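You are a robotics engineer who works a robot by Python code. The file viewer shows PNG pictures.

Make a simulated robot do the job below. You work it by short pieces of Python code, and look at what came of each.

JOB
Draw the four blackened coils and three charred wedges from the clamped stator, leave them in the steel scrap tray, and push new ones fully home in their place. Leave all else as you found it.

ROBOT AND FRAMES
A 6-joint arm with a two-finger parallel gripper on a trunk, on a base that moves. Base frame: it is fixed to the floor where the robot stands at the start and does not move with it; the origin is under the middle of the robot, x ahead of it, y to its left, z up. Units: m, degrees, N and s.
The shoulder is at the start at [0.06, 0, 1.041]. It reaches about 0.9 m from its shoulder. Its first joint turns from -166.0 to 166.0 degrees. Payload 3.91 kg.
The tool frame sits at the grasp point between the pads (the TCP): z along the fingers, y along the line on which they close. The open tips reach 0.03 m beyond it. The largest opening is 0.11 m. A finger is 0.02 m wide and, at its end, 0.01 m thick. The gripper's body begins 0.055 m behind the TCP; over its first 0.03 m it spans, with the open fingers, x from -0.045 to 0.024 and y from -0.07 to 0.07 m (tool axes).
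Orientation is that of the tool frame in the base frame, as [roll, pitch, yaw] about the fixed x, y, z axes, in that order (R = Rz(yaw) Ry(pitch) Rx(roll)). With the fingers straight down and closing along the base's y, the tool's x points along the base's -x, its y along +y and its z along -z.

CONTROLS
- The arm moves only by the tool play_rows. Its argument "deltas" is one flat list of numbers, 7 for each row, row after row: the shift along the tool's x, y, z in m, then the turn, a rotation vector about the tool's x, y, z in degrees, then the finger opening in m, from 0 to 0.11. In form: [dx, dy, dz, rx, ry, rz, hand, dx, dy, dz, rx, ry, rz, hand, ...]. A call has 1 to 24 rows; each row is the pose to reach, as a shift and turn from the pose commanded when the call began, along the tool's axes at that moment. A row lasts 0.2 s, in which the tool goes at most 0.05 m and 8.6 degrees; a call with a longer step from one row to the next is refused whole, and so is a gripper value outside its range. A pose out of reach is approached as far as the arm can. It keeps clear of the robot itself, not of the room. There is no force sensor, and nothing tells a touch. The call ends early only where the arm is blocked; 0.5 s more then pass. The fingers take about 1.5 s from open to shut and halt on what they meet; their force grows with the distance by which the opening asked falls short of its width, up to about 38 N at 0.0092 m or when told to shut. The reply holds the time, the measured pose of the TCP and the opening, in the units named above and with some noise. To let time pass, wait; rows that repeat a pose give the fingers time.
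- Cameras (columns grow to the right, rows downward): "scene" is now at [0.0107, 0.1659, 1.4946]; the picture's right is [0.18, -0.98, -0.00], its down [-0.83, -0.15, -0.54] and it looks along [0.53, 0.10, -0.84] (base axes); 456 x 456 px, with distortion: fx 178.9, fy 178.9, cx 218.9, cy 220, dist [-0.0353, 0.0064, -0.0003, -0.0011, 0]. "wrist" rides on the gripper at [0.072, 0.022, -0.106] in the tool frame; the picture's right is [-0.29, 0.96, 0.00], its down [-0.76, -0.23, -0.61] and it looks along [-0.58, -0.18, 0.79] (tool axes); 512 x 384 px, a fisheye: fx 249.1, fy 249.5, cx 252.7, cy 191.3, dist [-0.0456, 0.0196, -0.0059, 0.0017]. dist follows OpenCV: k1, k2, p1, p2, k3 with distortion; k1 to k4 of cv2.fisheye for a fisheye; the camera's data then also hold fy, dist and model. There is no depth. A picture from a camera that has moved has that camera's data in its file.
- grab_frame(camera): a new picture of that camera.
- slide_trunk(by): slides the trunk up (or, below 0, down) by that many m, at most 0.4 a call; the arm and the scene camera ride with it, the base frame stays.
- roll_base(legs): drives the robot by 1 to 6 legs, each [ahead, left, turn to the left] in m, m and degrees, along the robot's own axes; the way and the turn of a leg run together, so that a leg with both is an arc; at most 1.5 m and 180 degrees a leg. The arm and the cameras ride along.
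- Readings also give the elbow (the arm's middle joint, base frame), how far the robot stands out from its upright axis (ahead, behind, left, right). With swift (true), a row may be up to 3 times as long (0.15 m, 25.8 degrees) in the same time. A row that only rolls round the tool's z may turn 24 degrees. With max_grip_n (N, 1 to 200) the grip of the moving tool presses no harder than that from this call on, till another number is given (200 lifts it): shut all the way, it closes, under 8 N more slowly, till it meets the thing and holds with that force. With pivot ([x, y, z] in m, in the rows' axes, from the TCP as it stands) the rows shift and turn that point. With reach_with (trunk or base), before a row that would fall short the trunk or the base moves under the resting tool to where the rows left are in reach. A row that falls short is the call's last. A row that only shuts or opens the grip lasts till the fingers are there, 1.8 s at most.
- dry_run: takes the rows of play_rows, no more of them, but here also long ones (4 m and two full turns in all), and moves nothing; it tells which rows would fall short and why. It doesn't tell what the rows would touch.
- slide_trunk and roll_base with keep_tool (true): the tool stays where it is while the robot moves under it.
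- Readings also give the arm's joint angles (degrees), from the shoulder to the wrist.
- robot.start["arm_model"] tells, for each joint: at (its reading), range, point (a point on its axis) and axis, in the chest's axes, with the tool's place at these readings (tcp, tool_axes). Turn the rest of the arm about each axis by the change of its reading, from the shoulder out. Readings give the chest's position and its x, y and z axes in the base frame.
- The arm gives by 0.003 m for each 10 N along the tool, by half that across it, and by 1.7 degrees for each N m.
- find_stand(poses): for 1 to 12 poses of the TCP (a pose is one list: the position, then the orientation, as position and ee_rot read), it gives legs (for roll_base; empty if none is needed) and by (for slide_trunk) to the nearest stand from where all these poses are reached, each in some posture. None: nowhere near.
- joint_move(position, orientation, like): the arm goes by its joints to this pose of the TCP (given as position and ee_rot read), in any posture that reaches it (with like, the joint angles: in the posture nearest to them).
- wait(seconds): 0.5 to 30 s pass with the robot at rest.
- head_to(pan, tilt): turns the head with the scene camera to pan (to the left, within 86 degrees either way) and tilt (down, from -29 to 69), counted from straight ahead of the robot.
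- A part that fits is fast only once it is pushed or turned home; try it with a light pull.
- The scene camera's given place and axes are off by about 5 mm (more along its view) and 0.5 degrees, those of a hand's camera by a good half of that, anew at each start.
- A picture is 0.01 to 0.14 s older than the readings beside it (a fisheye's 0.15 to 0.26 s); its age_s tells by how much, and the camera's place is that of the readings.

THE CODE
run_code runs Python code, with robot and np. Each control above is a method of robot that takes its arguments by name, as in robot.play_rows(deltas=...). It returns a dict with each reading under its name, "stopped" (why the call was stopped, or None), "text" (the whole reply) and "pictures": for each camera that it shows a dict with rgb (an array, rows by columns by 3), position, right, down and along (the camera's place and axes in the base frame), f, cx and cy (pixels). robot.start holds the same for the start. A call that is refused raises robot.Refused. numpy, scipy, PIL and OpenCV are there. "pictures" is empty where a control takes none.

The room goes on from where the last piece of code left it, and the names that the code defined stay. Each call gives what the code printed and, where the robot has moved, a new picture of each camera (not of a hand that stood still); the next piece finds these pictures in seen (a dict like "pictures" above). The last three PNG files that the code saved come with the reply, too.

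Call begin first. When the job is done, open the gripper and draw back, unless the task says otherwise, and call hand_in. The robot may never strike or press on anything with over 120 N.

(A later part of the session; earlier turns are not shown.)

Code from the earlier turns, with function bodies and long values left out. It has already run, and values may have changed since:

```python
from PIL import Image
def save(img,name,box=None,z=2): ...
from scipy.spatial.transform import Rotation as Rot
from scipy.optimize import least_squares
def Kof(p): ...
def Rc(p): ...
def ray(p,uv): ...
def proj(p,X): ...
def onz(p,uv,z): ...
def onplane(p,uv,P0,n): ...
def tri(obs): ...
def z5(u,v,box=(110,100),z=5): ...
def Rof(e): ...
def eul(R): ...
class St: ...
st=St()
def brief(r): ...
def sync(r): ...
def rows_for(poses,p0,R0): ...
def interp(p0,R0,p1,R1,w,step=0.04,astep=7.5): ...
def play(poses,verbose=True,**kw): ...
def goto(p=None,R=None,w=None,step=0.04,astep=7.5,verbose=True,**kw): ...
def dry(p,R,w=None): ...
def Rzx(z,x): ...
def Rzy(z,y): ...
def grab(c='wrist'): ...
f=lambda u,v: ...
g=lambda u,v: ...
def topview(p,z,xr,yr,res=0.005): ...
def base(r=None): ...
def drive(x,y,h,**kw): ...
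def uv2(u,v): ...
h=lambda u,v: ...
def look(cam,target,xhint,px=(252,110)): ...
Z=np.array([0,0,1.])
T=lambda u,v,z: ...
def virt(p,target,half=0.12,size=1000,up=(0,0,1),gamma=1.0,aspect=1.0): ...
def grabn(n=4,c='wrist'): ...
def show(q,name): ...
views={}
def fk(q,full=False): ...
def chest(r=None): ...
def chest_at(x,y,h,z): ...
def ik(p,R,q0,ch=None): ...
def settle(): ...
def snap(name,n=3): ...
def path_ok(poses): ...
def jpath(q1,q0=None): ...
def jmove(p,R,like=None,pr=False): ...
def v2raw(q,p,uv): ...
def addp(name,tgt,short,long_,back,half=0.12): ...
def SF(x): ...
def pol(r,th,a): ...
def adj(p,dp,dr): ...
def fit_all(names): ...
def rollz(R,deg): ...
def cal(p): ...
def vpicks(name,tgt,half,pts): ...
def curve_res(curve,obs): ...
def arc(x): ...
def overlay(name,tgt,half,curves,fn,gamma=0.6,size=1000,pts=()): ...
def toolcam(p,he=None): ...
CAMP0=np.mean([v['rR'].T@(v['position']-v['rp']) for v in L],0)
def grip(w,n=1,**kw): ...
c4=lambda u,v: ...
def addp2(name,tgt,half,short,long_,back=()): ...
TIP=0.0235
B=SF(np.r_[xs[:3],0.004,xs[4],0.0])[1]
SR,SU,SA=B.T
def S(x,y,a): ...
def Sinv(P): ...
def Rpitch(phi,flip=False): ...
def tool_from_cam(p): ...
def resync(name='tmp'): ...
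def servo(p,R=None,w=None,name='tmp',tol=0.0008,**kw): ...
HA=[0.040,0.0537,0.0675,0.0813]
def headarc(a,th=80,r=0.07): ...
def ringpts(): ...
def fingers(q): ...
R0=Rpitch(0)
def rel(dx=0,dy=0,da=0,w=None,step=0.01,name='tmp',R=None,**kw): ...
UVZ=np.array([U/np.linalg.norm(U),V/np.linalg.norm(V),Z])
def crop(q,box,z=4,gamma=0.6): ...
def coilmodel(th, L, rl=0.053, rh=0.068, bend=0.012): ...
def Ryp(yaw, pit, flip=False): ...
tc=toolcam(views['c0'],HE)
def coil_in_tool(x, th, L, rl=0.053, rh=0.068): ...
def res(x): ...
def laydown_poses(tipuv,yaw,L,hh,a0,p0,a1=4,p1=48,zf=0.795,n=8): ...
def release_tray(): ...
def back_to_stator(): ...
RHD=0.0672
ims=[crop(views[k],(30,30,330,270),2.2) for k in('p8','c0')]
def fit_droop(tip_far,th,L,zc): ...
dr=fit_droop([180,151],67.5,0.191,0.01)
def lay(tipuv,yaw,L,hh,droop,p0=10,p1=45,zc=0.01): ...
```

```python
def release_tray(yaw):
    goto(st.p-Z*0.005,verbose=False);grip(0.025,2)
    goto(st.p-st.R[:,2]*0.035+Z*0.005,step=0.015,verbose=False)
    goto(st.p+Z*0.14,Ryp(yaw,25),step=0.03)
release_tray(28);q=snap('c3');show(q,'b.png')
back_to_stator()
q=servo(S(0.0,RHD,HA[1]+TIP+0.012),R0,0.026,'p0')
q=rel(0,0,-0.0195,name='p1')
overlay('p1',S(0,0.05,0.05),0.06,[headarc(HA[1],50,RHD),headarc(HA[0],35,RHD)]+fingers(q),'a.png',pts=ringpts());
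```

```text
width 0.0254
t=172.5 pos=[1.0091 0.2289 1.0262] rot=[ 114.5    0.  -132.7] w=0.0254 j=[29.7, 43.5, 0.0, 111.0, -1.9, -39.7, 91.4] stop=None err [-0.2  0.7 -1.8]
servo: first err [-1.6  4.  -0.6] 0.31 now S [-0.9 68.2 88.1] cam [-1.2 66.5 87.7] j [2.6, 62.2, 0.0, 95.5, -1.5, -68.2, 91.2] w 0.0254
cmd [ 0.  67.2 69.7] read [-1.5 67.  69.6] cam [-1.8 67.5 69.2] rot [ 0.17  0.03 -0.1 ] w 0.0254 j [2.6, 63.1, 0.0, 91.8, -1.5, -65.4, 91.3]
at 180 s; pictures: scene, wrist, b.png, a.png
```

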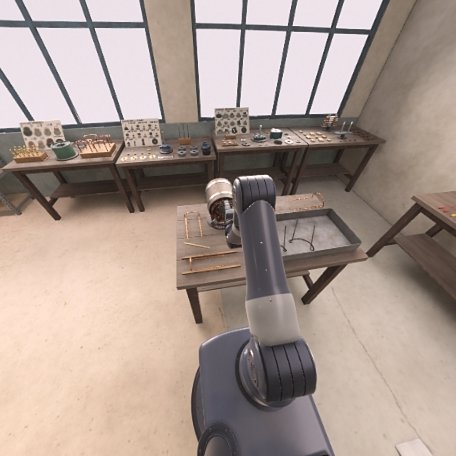

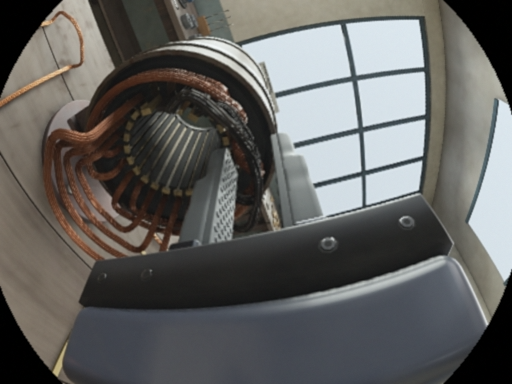

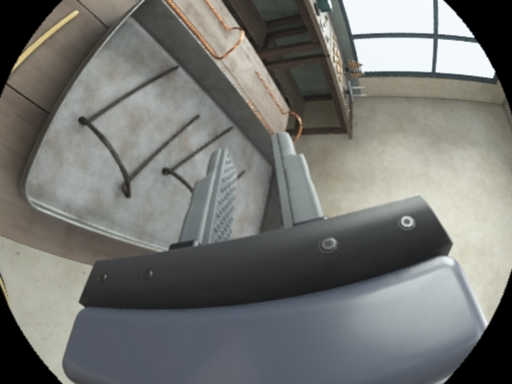

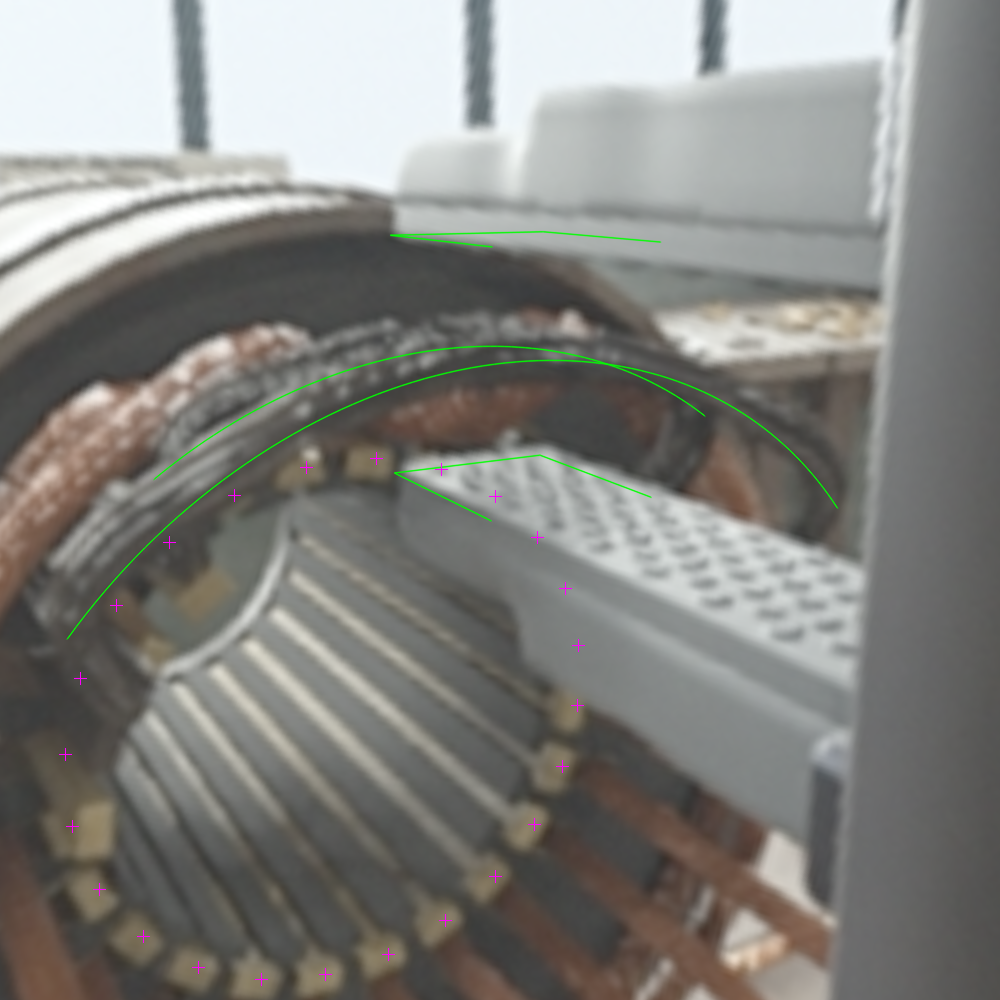

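```python
grip(0.0,2)
q=rel(0,0,0.035,step=0.005,name='p3')
grip(0.025,1);q=rel(0,0,-0.008);grip(0.0,2);q=rel(name='p3')
q=rel(0,0,0.07,step=0.01,name='p5')
q=rel(0,0,0.03,step=0.01,name='p6')
q=rel(0,0,0.03,step=0.01,name='p7')
ims=[crop(views[k],(100,30,280,210),3.5) for k in('p3','p5','p6','p7')]
Image.fromarray(np.vstack([np.hstack(ims[:2]),np.hstack(ims[2:])])).save('a.png')
```

```text
width 0.006
cmd [  0.   67.2 104.7] read [ -0.5  69.2 103.8] cam [ -0.   69.2 102.7] rot [-0.13 -0.07  0.  ] w 0.006 j [2.6, 60.9, 0.0, 98.6, -1.4, -69.8, 91.1]
width 0.0251
cmd [ 0.  67.2 96.7] read [-1.3 72.5 96.3] cam [-2.9 70.3 94.8] rot [ 0.27 -0.07  0.1 ] w 0.0251 j [2.5, 61.2, 0.0, 97.2, -1.3, -69.0, 90.9]
width 0.0061
cmd [ 0.  67.2 96.7] read [-1.4 69.  95.6] cam [-1.9 68.7 94.6] rot [-0.03  0.03  0.3 ] w 0.0061 j [2.5, 61.3, 0.0, 97.1, -1.4, -68.8, 90.8]
cmd [  0.   67.2 166.7] read [ -0.8  71.  166.7] cam [ -1.9  71.5 166. ] rot [-0.13 -0.07  0.2 ] w 0.0061 j [2.8, 58.9, 0.0, 110.3, -1.5, -79.5, 90.7]
cmd [  0.   67.2 196.7] read [ -1.1  69.8 195.7] cam [ -2.2  69.  195.2] rot [ 0.07 -0.17  0.3 ] w 0.0061 j [2.9, 58.7, 0.0, 115.4, -1.7, -84.4, 90.4]
cmd [ -0.   67.2 226.7] read [ -0.   69.6 226.8] cam [ -0.3  68.8 225.3] rot [-0.03 -0.17  0.3 ] w 0.0061 j [3.6, 59.1, 0.0, 120.4, -2.3, -89.7, 90.3]
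at 194 s; pictures: scene, wrist, a.png
```

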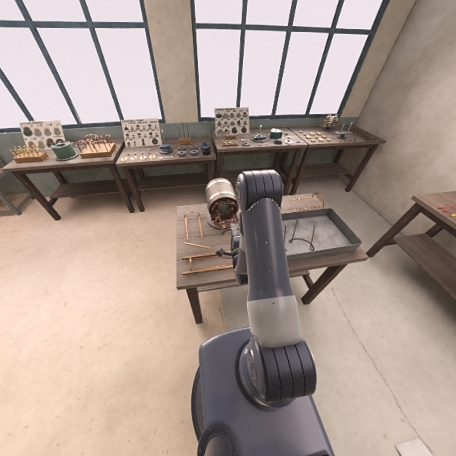

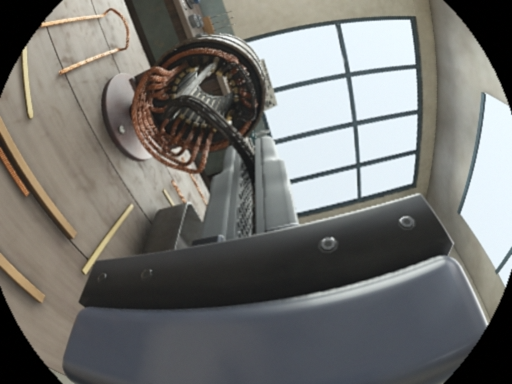

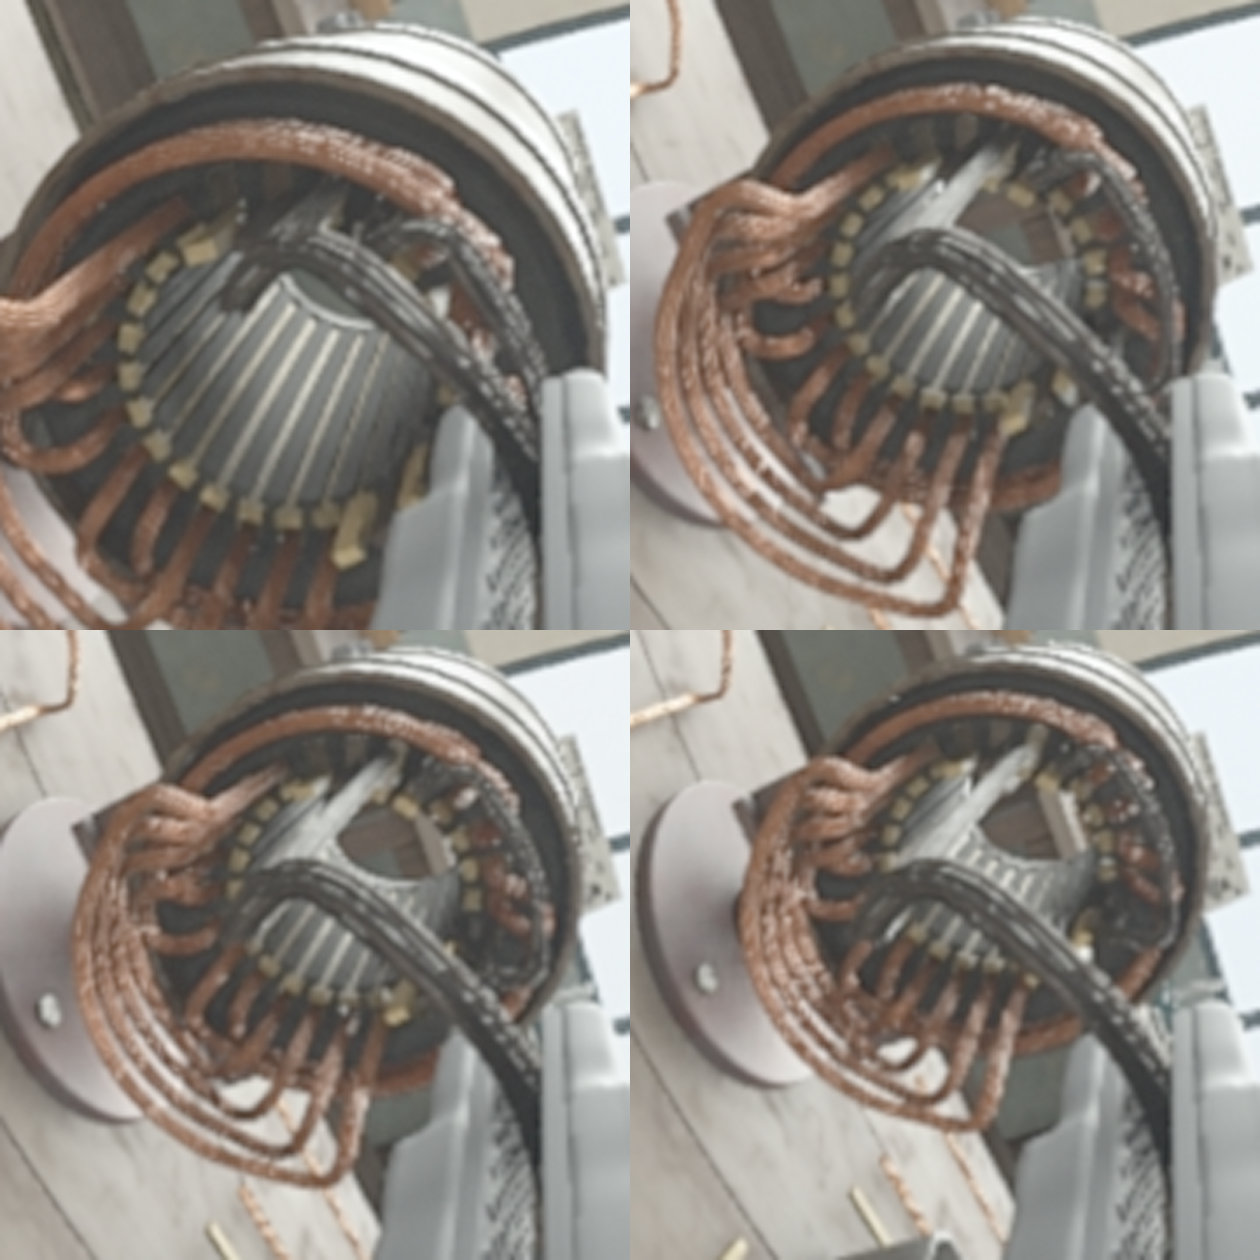

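```python
q=rel(0,0.003,0.07,step=0.01,name='p8')
r=goto(T(0.99,0.24,1.12),Ryp(0,0),step=0.015)
r=goto(T(0.91,0.70,1.05),Ryp(44,10),step=0.02,astep=3);q=snap('c0')
ims=[crop(views[k],(30,30,330,270),2.2) for k in('p8','c0')]
Image.fromarray(np.hstack(ims)).save('a.png')
```

```text
cmd [ -0.   70.2 296.7] read [ -0.5  73.5 296.6] cam [ -0.6  71.3 295.6] rot [ 0.07 -0.17  0.3 ] w 0.0061 j [4.2, 61.6, 0.0, 131.5, -3.0, -103.3, 89.6]
t=198.5 pos=[ 1.0171 -0.0196  1.1209] rot=[  89.9    0.5 -104.8] w=0.0061 j=[5.9, 34.8, 0.0, 138.5, -5.1, -83.5, 90.8] stop=None err [-1.2 -0.2  0.9]
t=204.2 pos=[1.0568 0.4459 1.0523] rot=[  99.7    0.  -148.6] w=0.0061 j=[46.2, 56.8, 0.0, 84.9, -2.8, -41.7, 92.1] stop=None err [-1.   0.1  2.3]
at 205 s; pictures: scene, wrist, a.png
```

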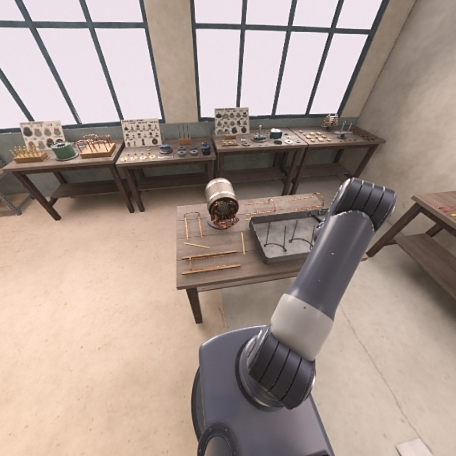

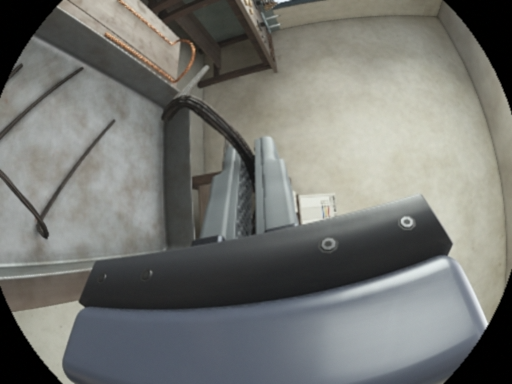

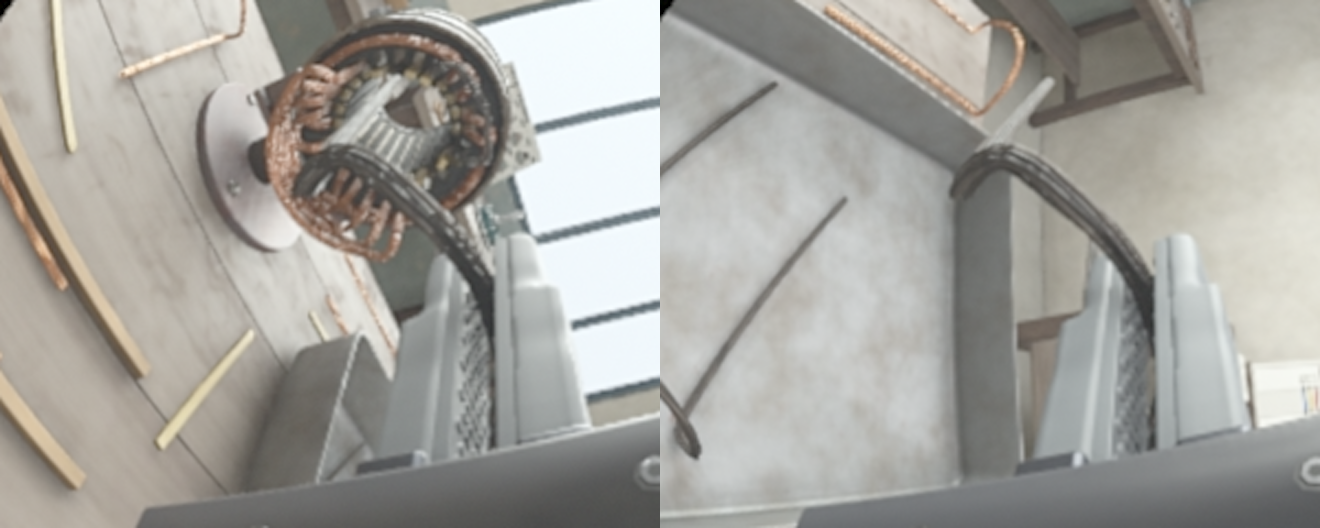

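```python
r=goto(T(0.93,0.5,1.08),Ryp(30,10),step=0.03,astep=3)
r=drive(*uv2(1.41,0.46),165.3);resync()
lay((0.745,0.885),35,0.177,0.036,3,p0=20,p1=52)
```

```text
t=206.6 pos=[1.0259 0.248  1.0814] rot=[  99.9    0.2 -134.6] w=0.0061 j=[32.9, 41.9, 0.0, 113.5, -2.9, -55.3, 91.5] stop=None err [-0.4  0.7  1.4]
t=208.6 pos=[1.0514 0.485  1.0835] rot=[  99.9    0.1 -134.9] w=0.0061 j=[31.6, 41.3, 0.0, 114.4, -1.3, -55.8, 90.4] stop=None [  1.4828   0.0919 165.5   ]
[ 35.   52.6   0.  102.4   0.3 -45.   89.9]
[ 35.   68.7   0.   96.3   0.3 -55.1  89.9]
[ 35.   66.9   0.   96.7   0.3 -47.3  89.9]
[ 35.   65.5   0.   96.4   0.3 -39.   89.9]
[ 35.   64.5   0.   95.2   0.4 -30.5  89.8]
[ 35.   64.    0.   93.3   0.4 -21.7  89.8]
[ 35.   64.1   0.   90.7   0.6 -12.8  89.6]
min |j5| 12.8
t=211.2 pos=[1.0474 0.5434 0.9967] rot=[ 110.     0.  -139.6] w=0.0061 j=[35.0, 53.2, 0.0, 102.6, 0.1, -45.8, 89.9] stop=None err [-0.1 -2.5 -4. ]
t=213.0 pos=[1.0478 0.5446 0.8987] rot=[ 109.9    0.1 -139.6] w=0.0061 j=[34.8, 69.2, 0.0, 96.6, 0.4, -55.9, 89.8] stop=None err [ 0.3 -1.3 -2. ]
t=219.1 pos=[1.0609 0.5282 0.8488] rot=[ 142.2   -0.1 -139.7] w=0.0059 j=[34.9, 64.3, 0.0, 90.9, 0.4, -13.0, 90.0] stop=None
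at 219 s; pictures: scene, wrist
```

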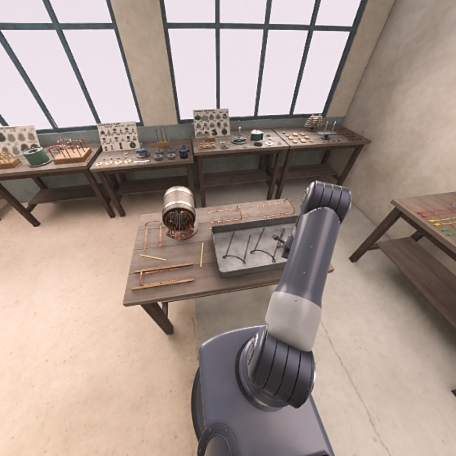

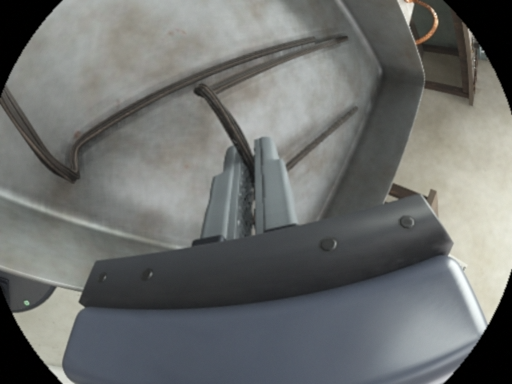

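```python
release_tray(35);q=snap('c3');show(q,'b.png')
Pg=S(0.0,RHD,HA[0]+TIP+0.012)
print(path_ok([(T(0.93,0.5,1.08),Ryp(10,5)),(T(0.90,0.24,1.04),R0),(Pg,R0),(S(0,RHD,0.28),R0)]))
goto(T(0.93,0.5,1.08),Ryp(10,5),verbose=False);goto(T(0.88,0.24,1.03),R0)
q=servo(Pg,R0,0.026,'p0')
overlay('p0',S(0,0.05,0.04),0.06,[headarc(HA[0],35,RHD)]+fingers(q),'a.png',pts=ringpts());
```

```text
width 0.0251
t=223.1 pos=[1.0775 0.5072 1.018 ] rot=[ 115.     0.  -139.7] w=0.0251 j=[34.9, 44.8, 0.0, 111.4, 0.4, -41.1, 89.9] stop=None err [ 1.9 -5.5 -0.7]
[  0.5  41.7   0.  133.4   9.9 -80.2  89.2]
[-42.5  55.8   0.  110.8  44.1 -80.5  80.7]
[-30.3  64.4   0.   87.6  34.3 -66.5  74.7]
[-51.5  59.6   0.  116.6  52.4 -87.9  87. ]
min |j5| 46.6
True
t=228.5 pos=[0.9135 0.0105 1.0283] rot=[  89.7   -0.1 -105.2] w=0.0251 j=[-40.1, 58.2, 0.0, 108.1, 41.8, -79.9, 80.9] stop=None err [ 1.6  1.9 -1.7]
servo: first err [ 0.3  1.2 -1.4] 0.15 now S [-0.4 67.7 76.7] cam [-0.8 66.6 73.2] j [-30.3, 64.3, 0.0, 88.0, 34.3, -66.7, 74.7] w 0.0259
at 231 s; pictures: scene, wrist, b.png, a.png
```

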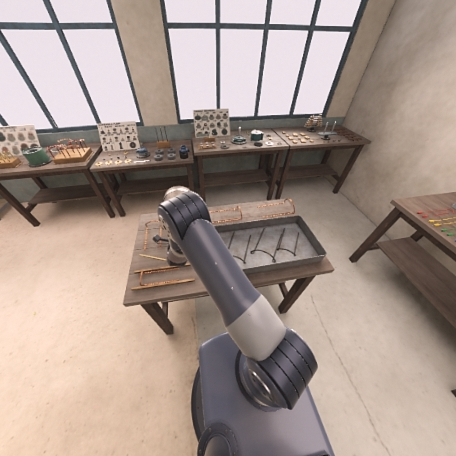

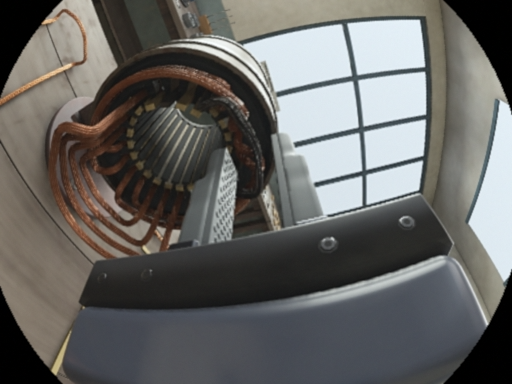

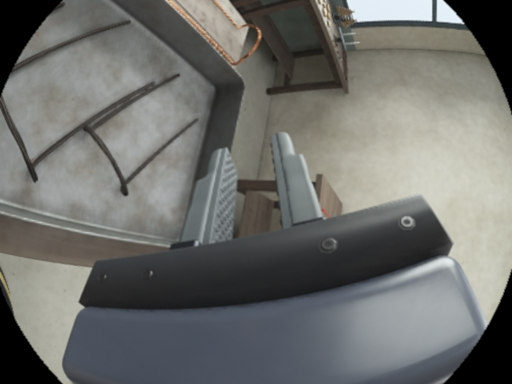

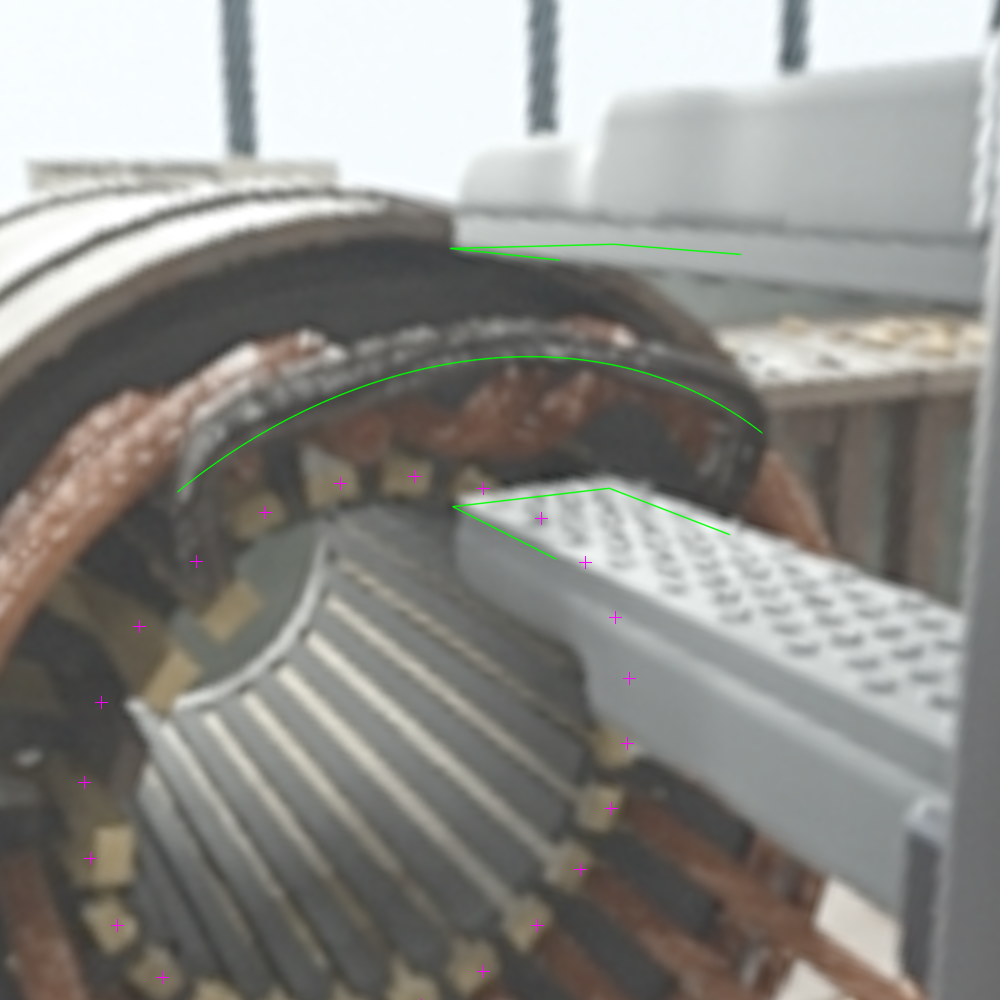

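```python
q=rel(-0.0005,0.001,-0.0195,name='p1')
overlay('p1',S(0,0.05,0.04),0.06,[headarc(HA[0],35,RHD)]+fingers(q),'a.png',pts=ringpts());
grip(0.0,2)
q=rel(0,0,0.035,step=0.005,name='p3')
overlay('p3',S(0,0.03,0.05),0.08,[headarc(HA[0]+0.035,35,RHD)]+fingers(q),'b.png',pts=ringpts());
```

```text
cmd [-0.5 68.2 56. ] read [-1.4 67.9 56. ] cam [-2.3 68.5 55.4] rot [-0.03 -0.07  0.1 ] w 0.0259 j [-29.3, 65.2, 0.0, 84.2, 34.0, -64.1, 73.4]
width 0.0057
cmd [-0.5 68.2 91. ] read [-2.4 68.4 88.7] cam [-3.8 68.1 88.6] rot [-0.13 -0.17 -0.2 ] w 0.0057 j [-31.6, 63.4, 0.0, 90.2, 35.5, -68.2, 75.4]
at 236 s; pictures: scene, wrist, a.png, b.png
```

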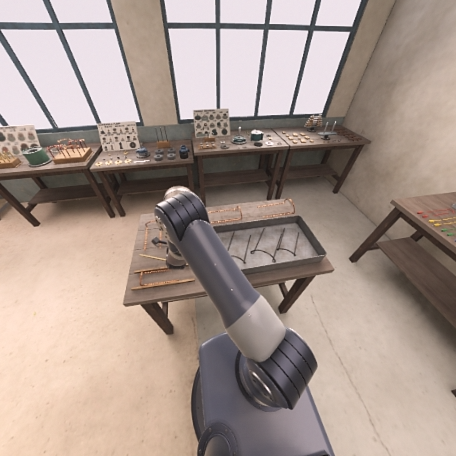

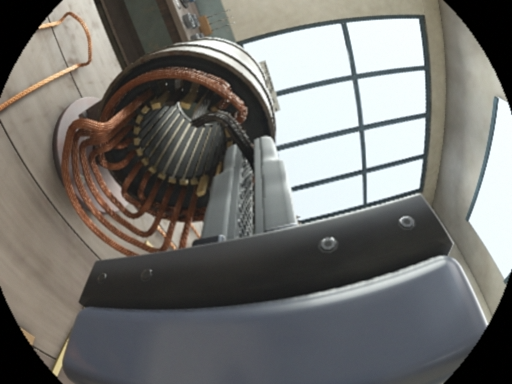

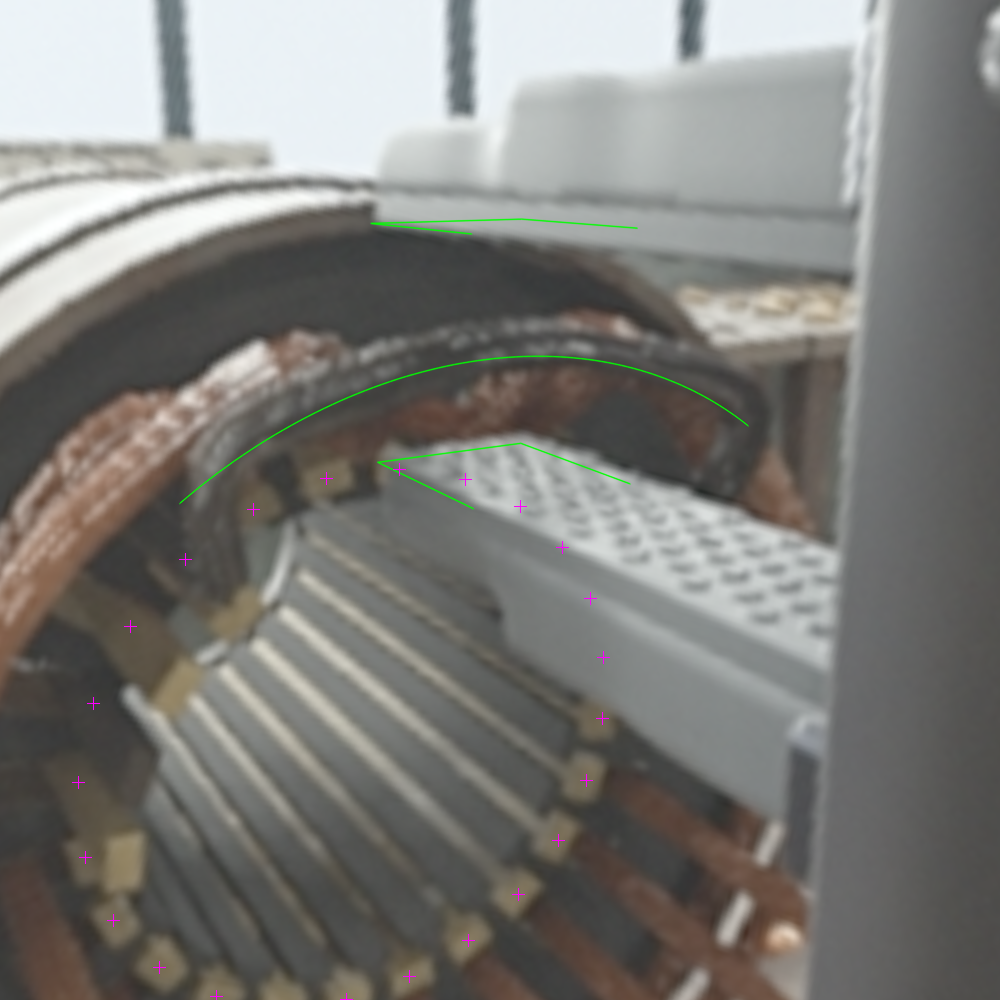

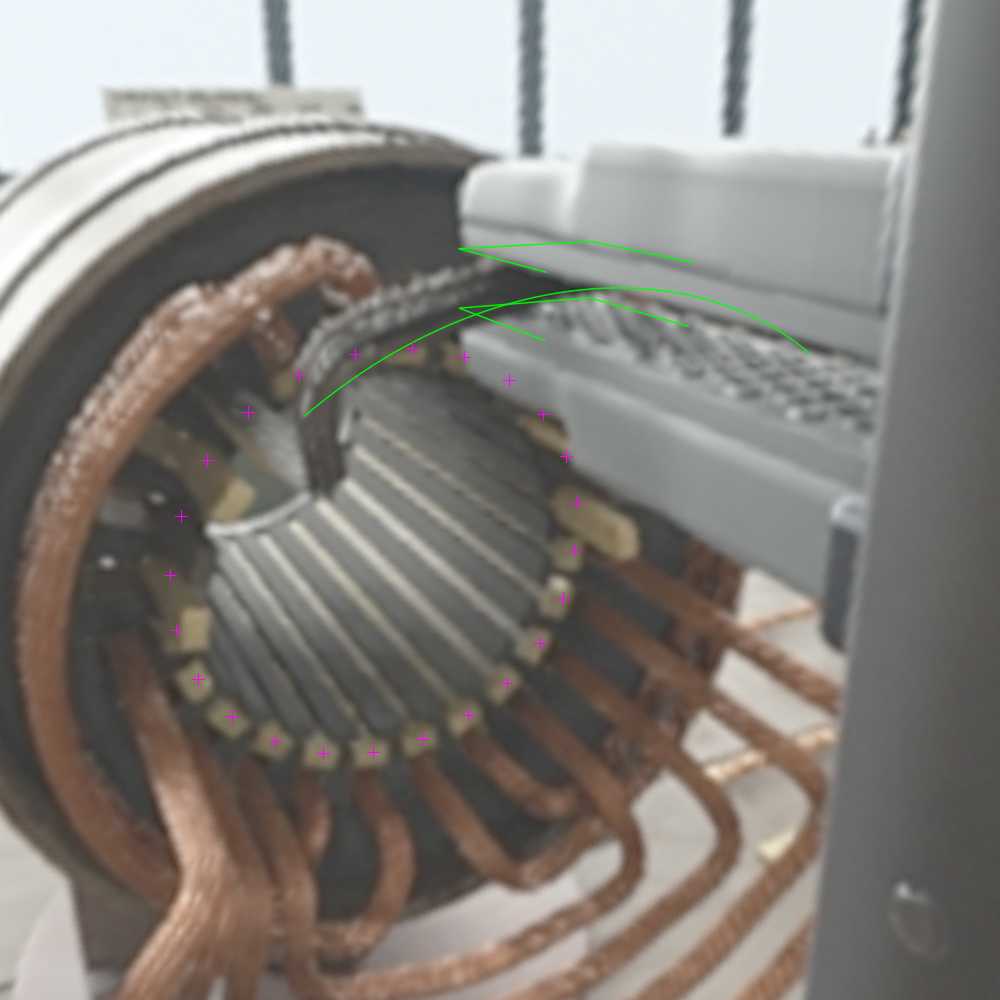

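```python
grip(0.025,1);q=rel(0.001,0.0005,-0.008);grip(0.0,2)
q=rel(0,0,0.08,step=0.01,name='p5')
q=rel(0,0,0.04,step=0.01,name='p6')
q=rel(0,0.003,0.08,step=0.01,name='p8')
r=goto(T(0.98,0.26,1.09),Ryp(0,0),step=0.015)
r=goto(T(0.88,0.62,1.03),Ryp(28,20),step=0.02,astep=3);q=snap('c0')
Sx=grab('scene');Image.fromarray(topview(Sx,0.795,(0.6,1.3),(0.0,0.9),0.001)).save('b.png')
ims=[crop(views[k],(100,30,280,210),3.5) for k in('p5','p6')]
Image.fromarray(np.hstack(ims)).save('a.png')
```

```text
width 0.0247
cmd [ 0.5 68.7 83. ] read [-1.5 69.  81.8] cam [-3.3 68.1 82.9] rot [-0.13  0.23 -0.3 ] w 0.0247 j [-30.8, 63.5, 0.0, 89.4, 34.4, -67.3, 75.5]
width 0.0055
cmd [  0.5  68.7 163. ] read [ -0.5  68.6 162.5] cam [ -0.8  68.5 161.9] rot [ 0.37  0.33 -0.1 ] w 0.0055 j [-37.0, 60.6, 0.0, 102.4, 38.6, -77.1, 79.7]
cmd [  0.5  68.7 203. ] read [ -2.6  68.1 204.1] cam [ -1.   67.9 202.8] rot [ 0.27  0.23 -0.1 ] w 0.0055 j [-41.3, 60.0, 0.0, 107.9, 42.4, -81.5, 82.1]
cmd [  0.5  71.7 283. ] read [ -1.1  71.  282.6] cam [ -1.   70.7 282.1] rot [ 0.27  0.23 -0.1 ] w 0.0055 j [-51.7, 59.1, 0.0, 117.3, 52.3, -88.2, 87.3]
t=248.2 pos=[1.013  0.0005 1.0887] rot=[  89.9   -0.1 -104.9] w=0.0055 j=[-51.0, 44.5, 0.0, 125.4, 51.9, -83.9, 82.2] stop=None err [-0.7 -2.  -1.3]
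t=252.5 pos=[1.0058 0.3753 1.0296] rot=[ 110.    -0.1 -132.7] w=0.0055 j=[12.4, 43.6, 0.0, 118.0, 18.6, -52.4, 84.1] stop=None err [-2.6 -0.7 -0.4]
at 253 s; pictures: scene, wrist, b.png, a.png
```

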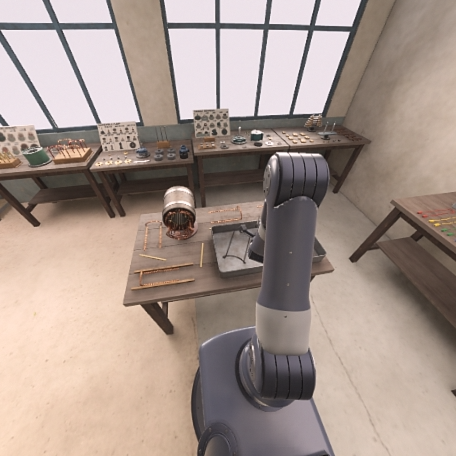

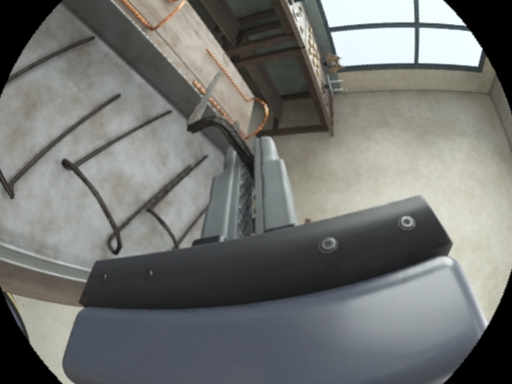

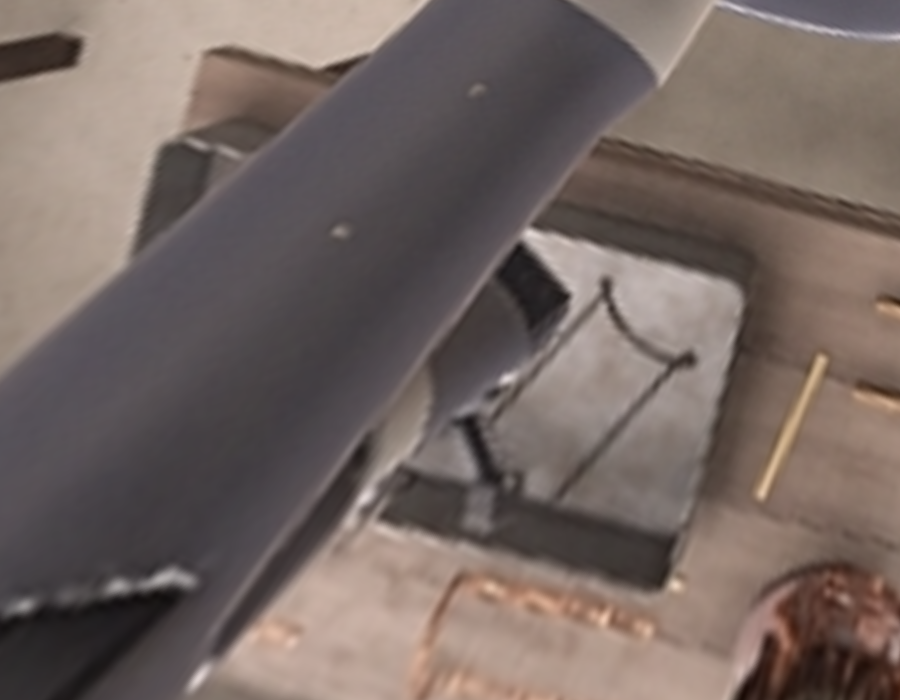

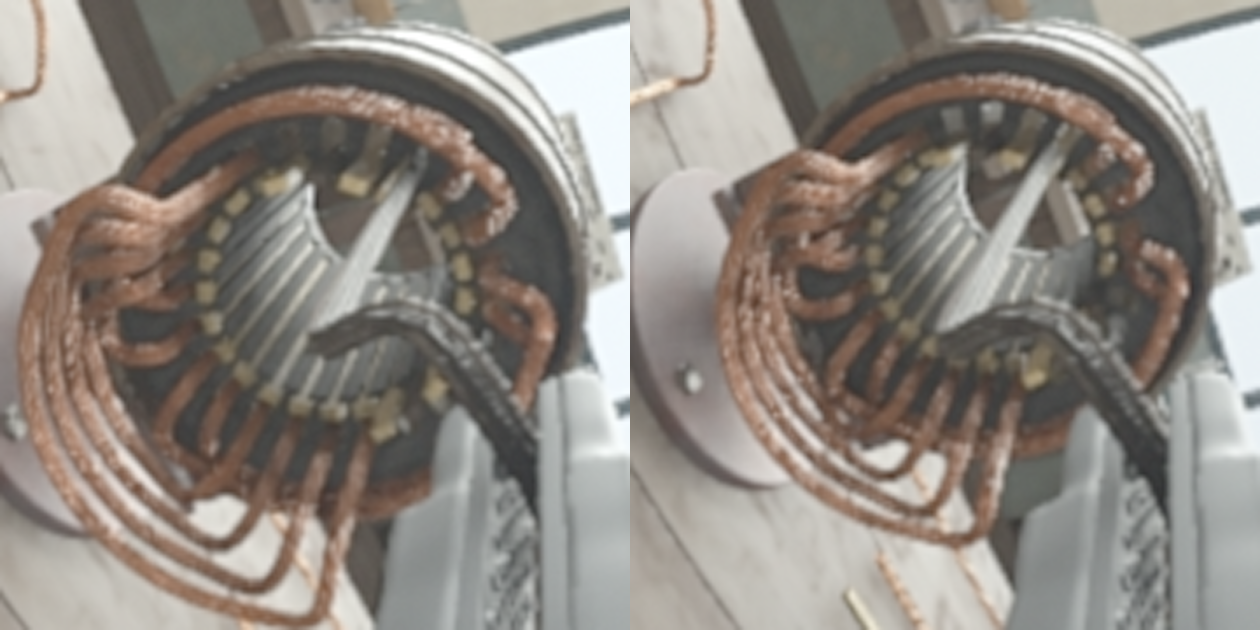

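```python
pc=cal(views['c0'])
pts=[UVZ@onz(pc,x,0.795) for x in [(168,113),(192,166),(72,166),(112,236)]];print(pts)
tipc=(pts[0]+pts[1])/2;hc=(pts[2]+pts[3])/2;d=(tipc-hc);d/=np.linalg.norm(d);yaw=np.degrees(np.arctan2(d[1],-d[0]));print(tipc,yaw)
tp=tipc+d*0.012
LP=laydown_poses(tp[:2],yaw,0.163,0.026,22,20,a1=8,p1=50,n=5);LP=[(p+R[:,2]*0.008,R) for p,R in LP]
pre=(LP[0][0]+Z*0.08,LP[0][1])
if path_ok([pre]+LP):
    goto(*pre,step=0.02,astep=3);goto(*LP[0],step=0.015)
    for P_ in LP[1:]:
        goto(*P_,step=0.012,astep=3,verbose=False)
        if not st.ok:break
    snap('c2')
```

```text
[array([0.7008, 0.7261, 0.795 ]), array([0.7543, 0.8201, 0.795 ]), array([0.8547, 0.6088, 0.795 ]), array([0.9155, 0.6961, 0.795 ])]
[0.7276 0.7731 0.795 ] 37.448209849016465
[ 17.1  58.2   0.  102.8  24.7 -52.5  81.7]
[ 17.   71.4   0.   96.9  22.7 -59.1  85.2]
[ 17.4  68.8   0.   97.3  23.8 -49.6  83.7]
[ 17.9  66.6   0.   96.7  25.8 -39.6  81.3]
[ 18.6  65.1   0.   95.1  29.4 -29.4  77. ]
[ 19.3  64.3   0.   92.6  37.7 -19.3  68.1]
min |j5| 19.3
t=254.6 pos=[0.9818 0.4544 0.9615] rot=[ 110.2   -0.3 -142.3] w=0.0055 j=[17.1, 58.6, 0.0, 102.3, 24.7, -52.1, 82.0] stop=None err [-3.2  1.2 -2.1]
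t=256.8 pos=[0.9831 0.4522 0.8829] rot=[ 110.1   -0.3 -142.3] w=0.0055 j=[16.8, 71.4, 0.0, 96.9, 22.8, -59.0, 85.5] stop=None err [-1.9 -1.  -0.7]
at 262 s; pictures: scene, wrist
```

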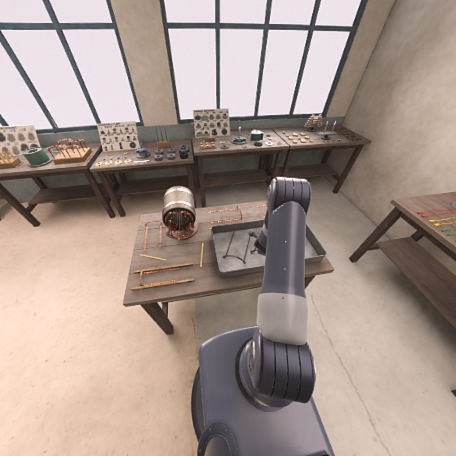

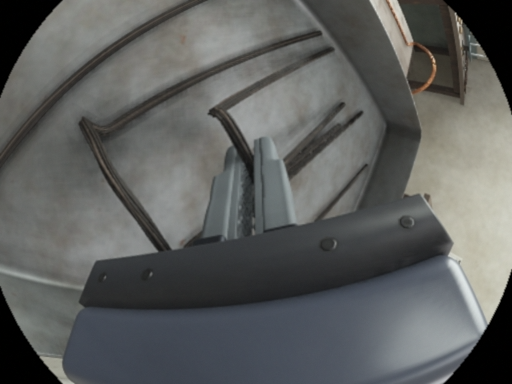

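```python
grip(0.022,2)
goto(st.p-st.R[:,2]*0.04+Z*0.008,step=0.015,verbose=False)
goto(st.p+Z*0.15,Ryp(30,25),step=0.03);q=snap('c3');show(q,'c.png')
goto(T(0.98,0.47,1.06),Ryp(0,0),w=0.11)
r=drive(*uv2(1.44,0.24),164.7);resync()
r=robot.slide_trunk(by=-0.08,keep_tool=True);sync(r);resync()
# camera close to the face
def campose(camS,R): return S(*camS)-R@CAMP0,R
Ra=Rot.from_rotvec(SU*np.radians(15)).as_matrix()@R0
print(Sinv(campose((0,0.03,0.2),Ra)[0]),B.T@Ra[:,2])
goto(*campose((0,0.035,0.22),Ra));snap('e0')
overlay('e0',S(0,0.02,0.0),0.075,[],'a.png',pts=ringpts());
```

```text
width 0.0224
t=265.5 pos=[1.0088 0.4207 1.0369] rot=[ 115.2   -0.2 -134.8] w=0.0224 j=[18.8, 40.6, 0.0, 113.3, 16.3, -39.4, 82.3] stop=None err [-0.3 -1.6 -2.8]
t=267.7 pos=[1.0677 0.2055 1.0568] rot=[  89.7   -0.3 -104.6] w=0.1097 j=[2.4, 56.2, 0.0, 139.9, -2.4, -106.5, 89.7] stop=None err [ 0.7 -0.1 -3.2]
t=269.7 pos=[ 1.0382 -0.0183  1.0551] rot=[  89.8   -0.2 -105.1] w=0.1097 j=[5.3, 56.3, 0.0, 139.8, -5.4, -106.4, 89.3] stop=None [  1.4503  -0.1335 165.1   ]
[0.0413 0.0076 0.0773] [-0.2588 -0.     -0.9659]
t=274.3 pos=[0.8308 0.0695 0.9647] rot=[ 89.7  -0.3 -90.2] w=0.1088 j=[14.0, 58.1, 0.0, 97.2, -31.2, -68.9, 103.4] stop=None err [ 3.7 -3.1  1.5]
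at 275 s; pictures: scene, wrist, c.png, a.png
```

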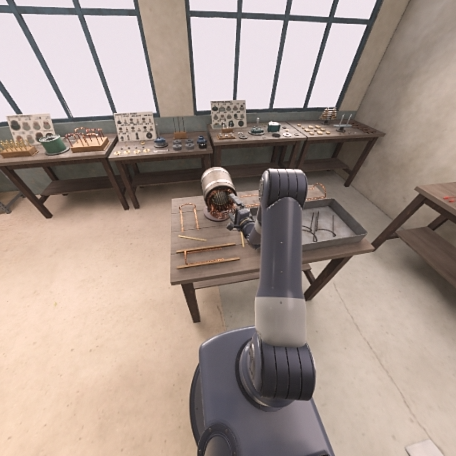

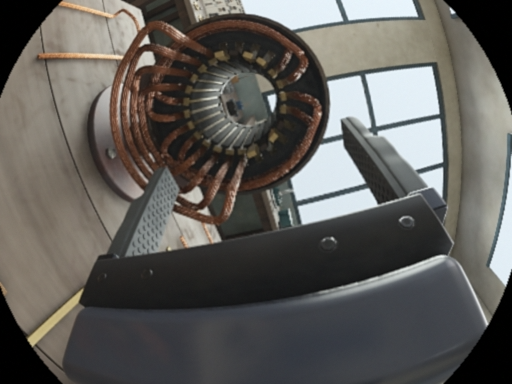

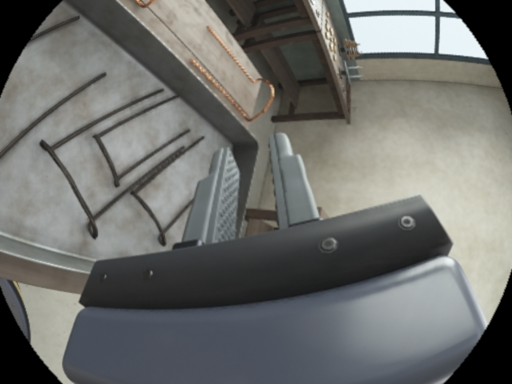

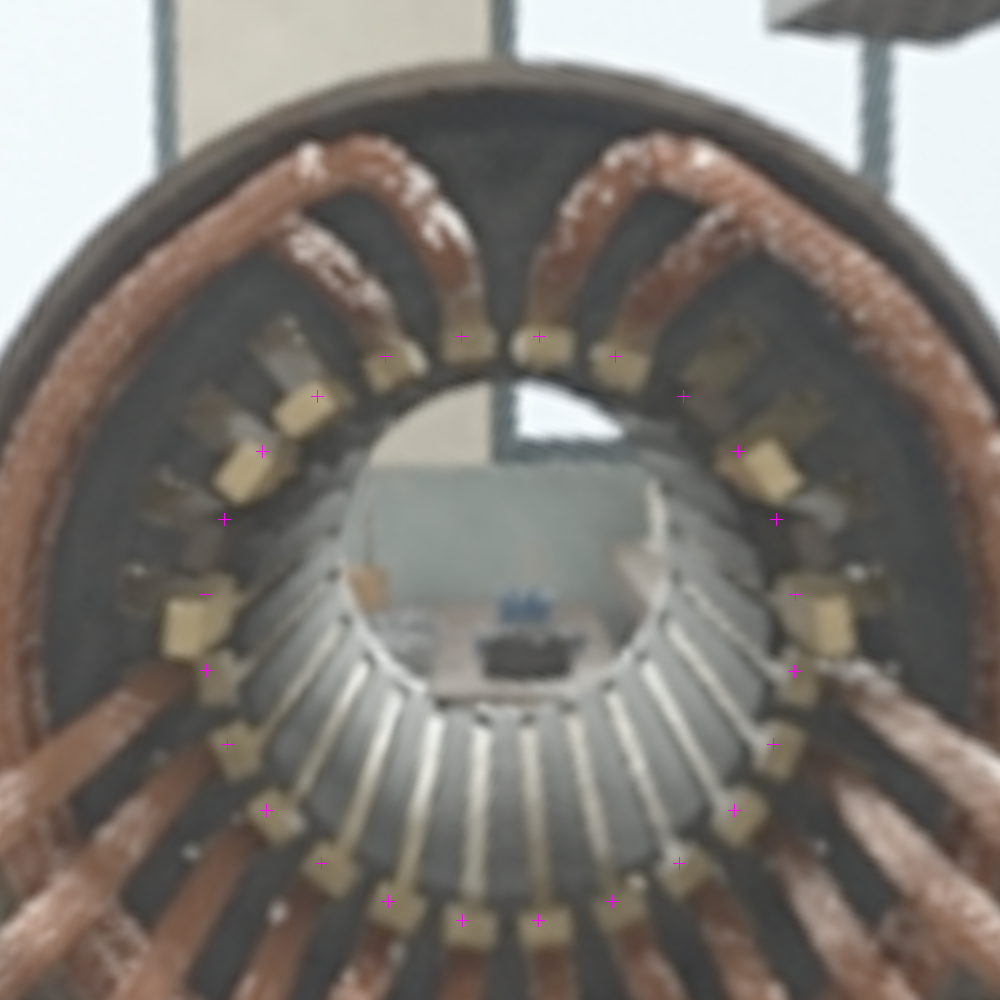

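```python
goto(*campose((0,0.03,0.25),Ra),w=0.11,verbose=False)
Rb=Rot.from_rotvec(SU*np.radians(-10)).as_matrix()@R0
p_,R_=campose((-0.13,0.04,0.18),Rb);print(Sinv(p_))
goto(S(-0.03,0.03,0.13),Rb,verbose=False);goto(S(-0.03,0.035,0.085),Rb,w=0.07);snap('e1')
overlay('e1',S(0.03,0.022,0.01),0.04,[],'a.png',pts=ringpts());
goto(S(0,0.03,0.15),R0,w=0.11,verbose=False)
Rc_=Rot.from_rotvec(SU*np.radians(50)).as_matrix()@R0
print(ik(S(0.06,0.03,0.11),Rc_,st.last['joint angles']))
```

```text
[-0.0407  0.0176  0.0862]
t=278.1 pos=[0.7966 0.0107 0.9893] rot=[  89.8    0.1 -115.3] w=0.0699 j=[-7.9, 54.2, 0.0, 97.5, 20.3, -63.4, 81.0] stop=None err [0.1 3.7 3.6]
(array([ 26.3,  62.8,   0. ,  77.4, -78.8, -81.6, 129.1]), 0.0)
at 280 s; pictures: scene, wrist, a.png
```

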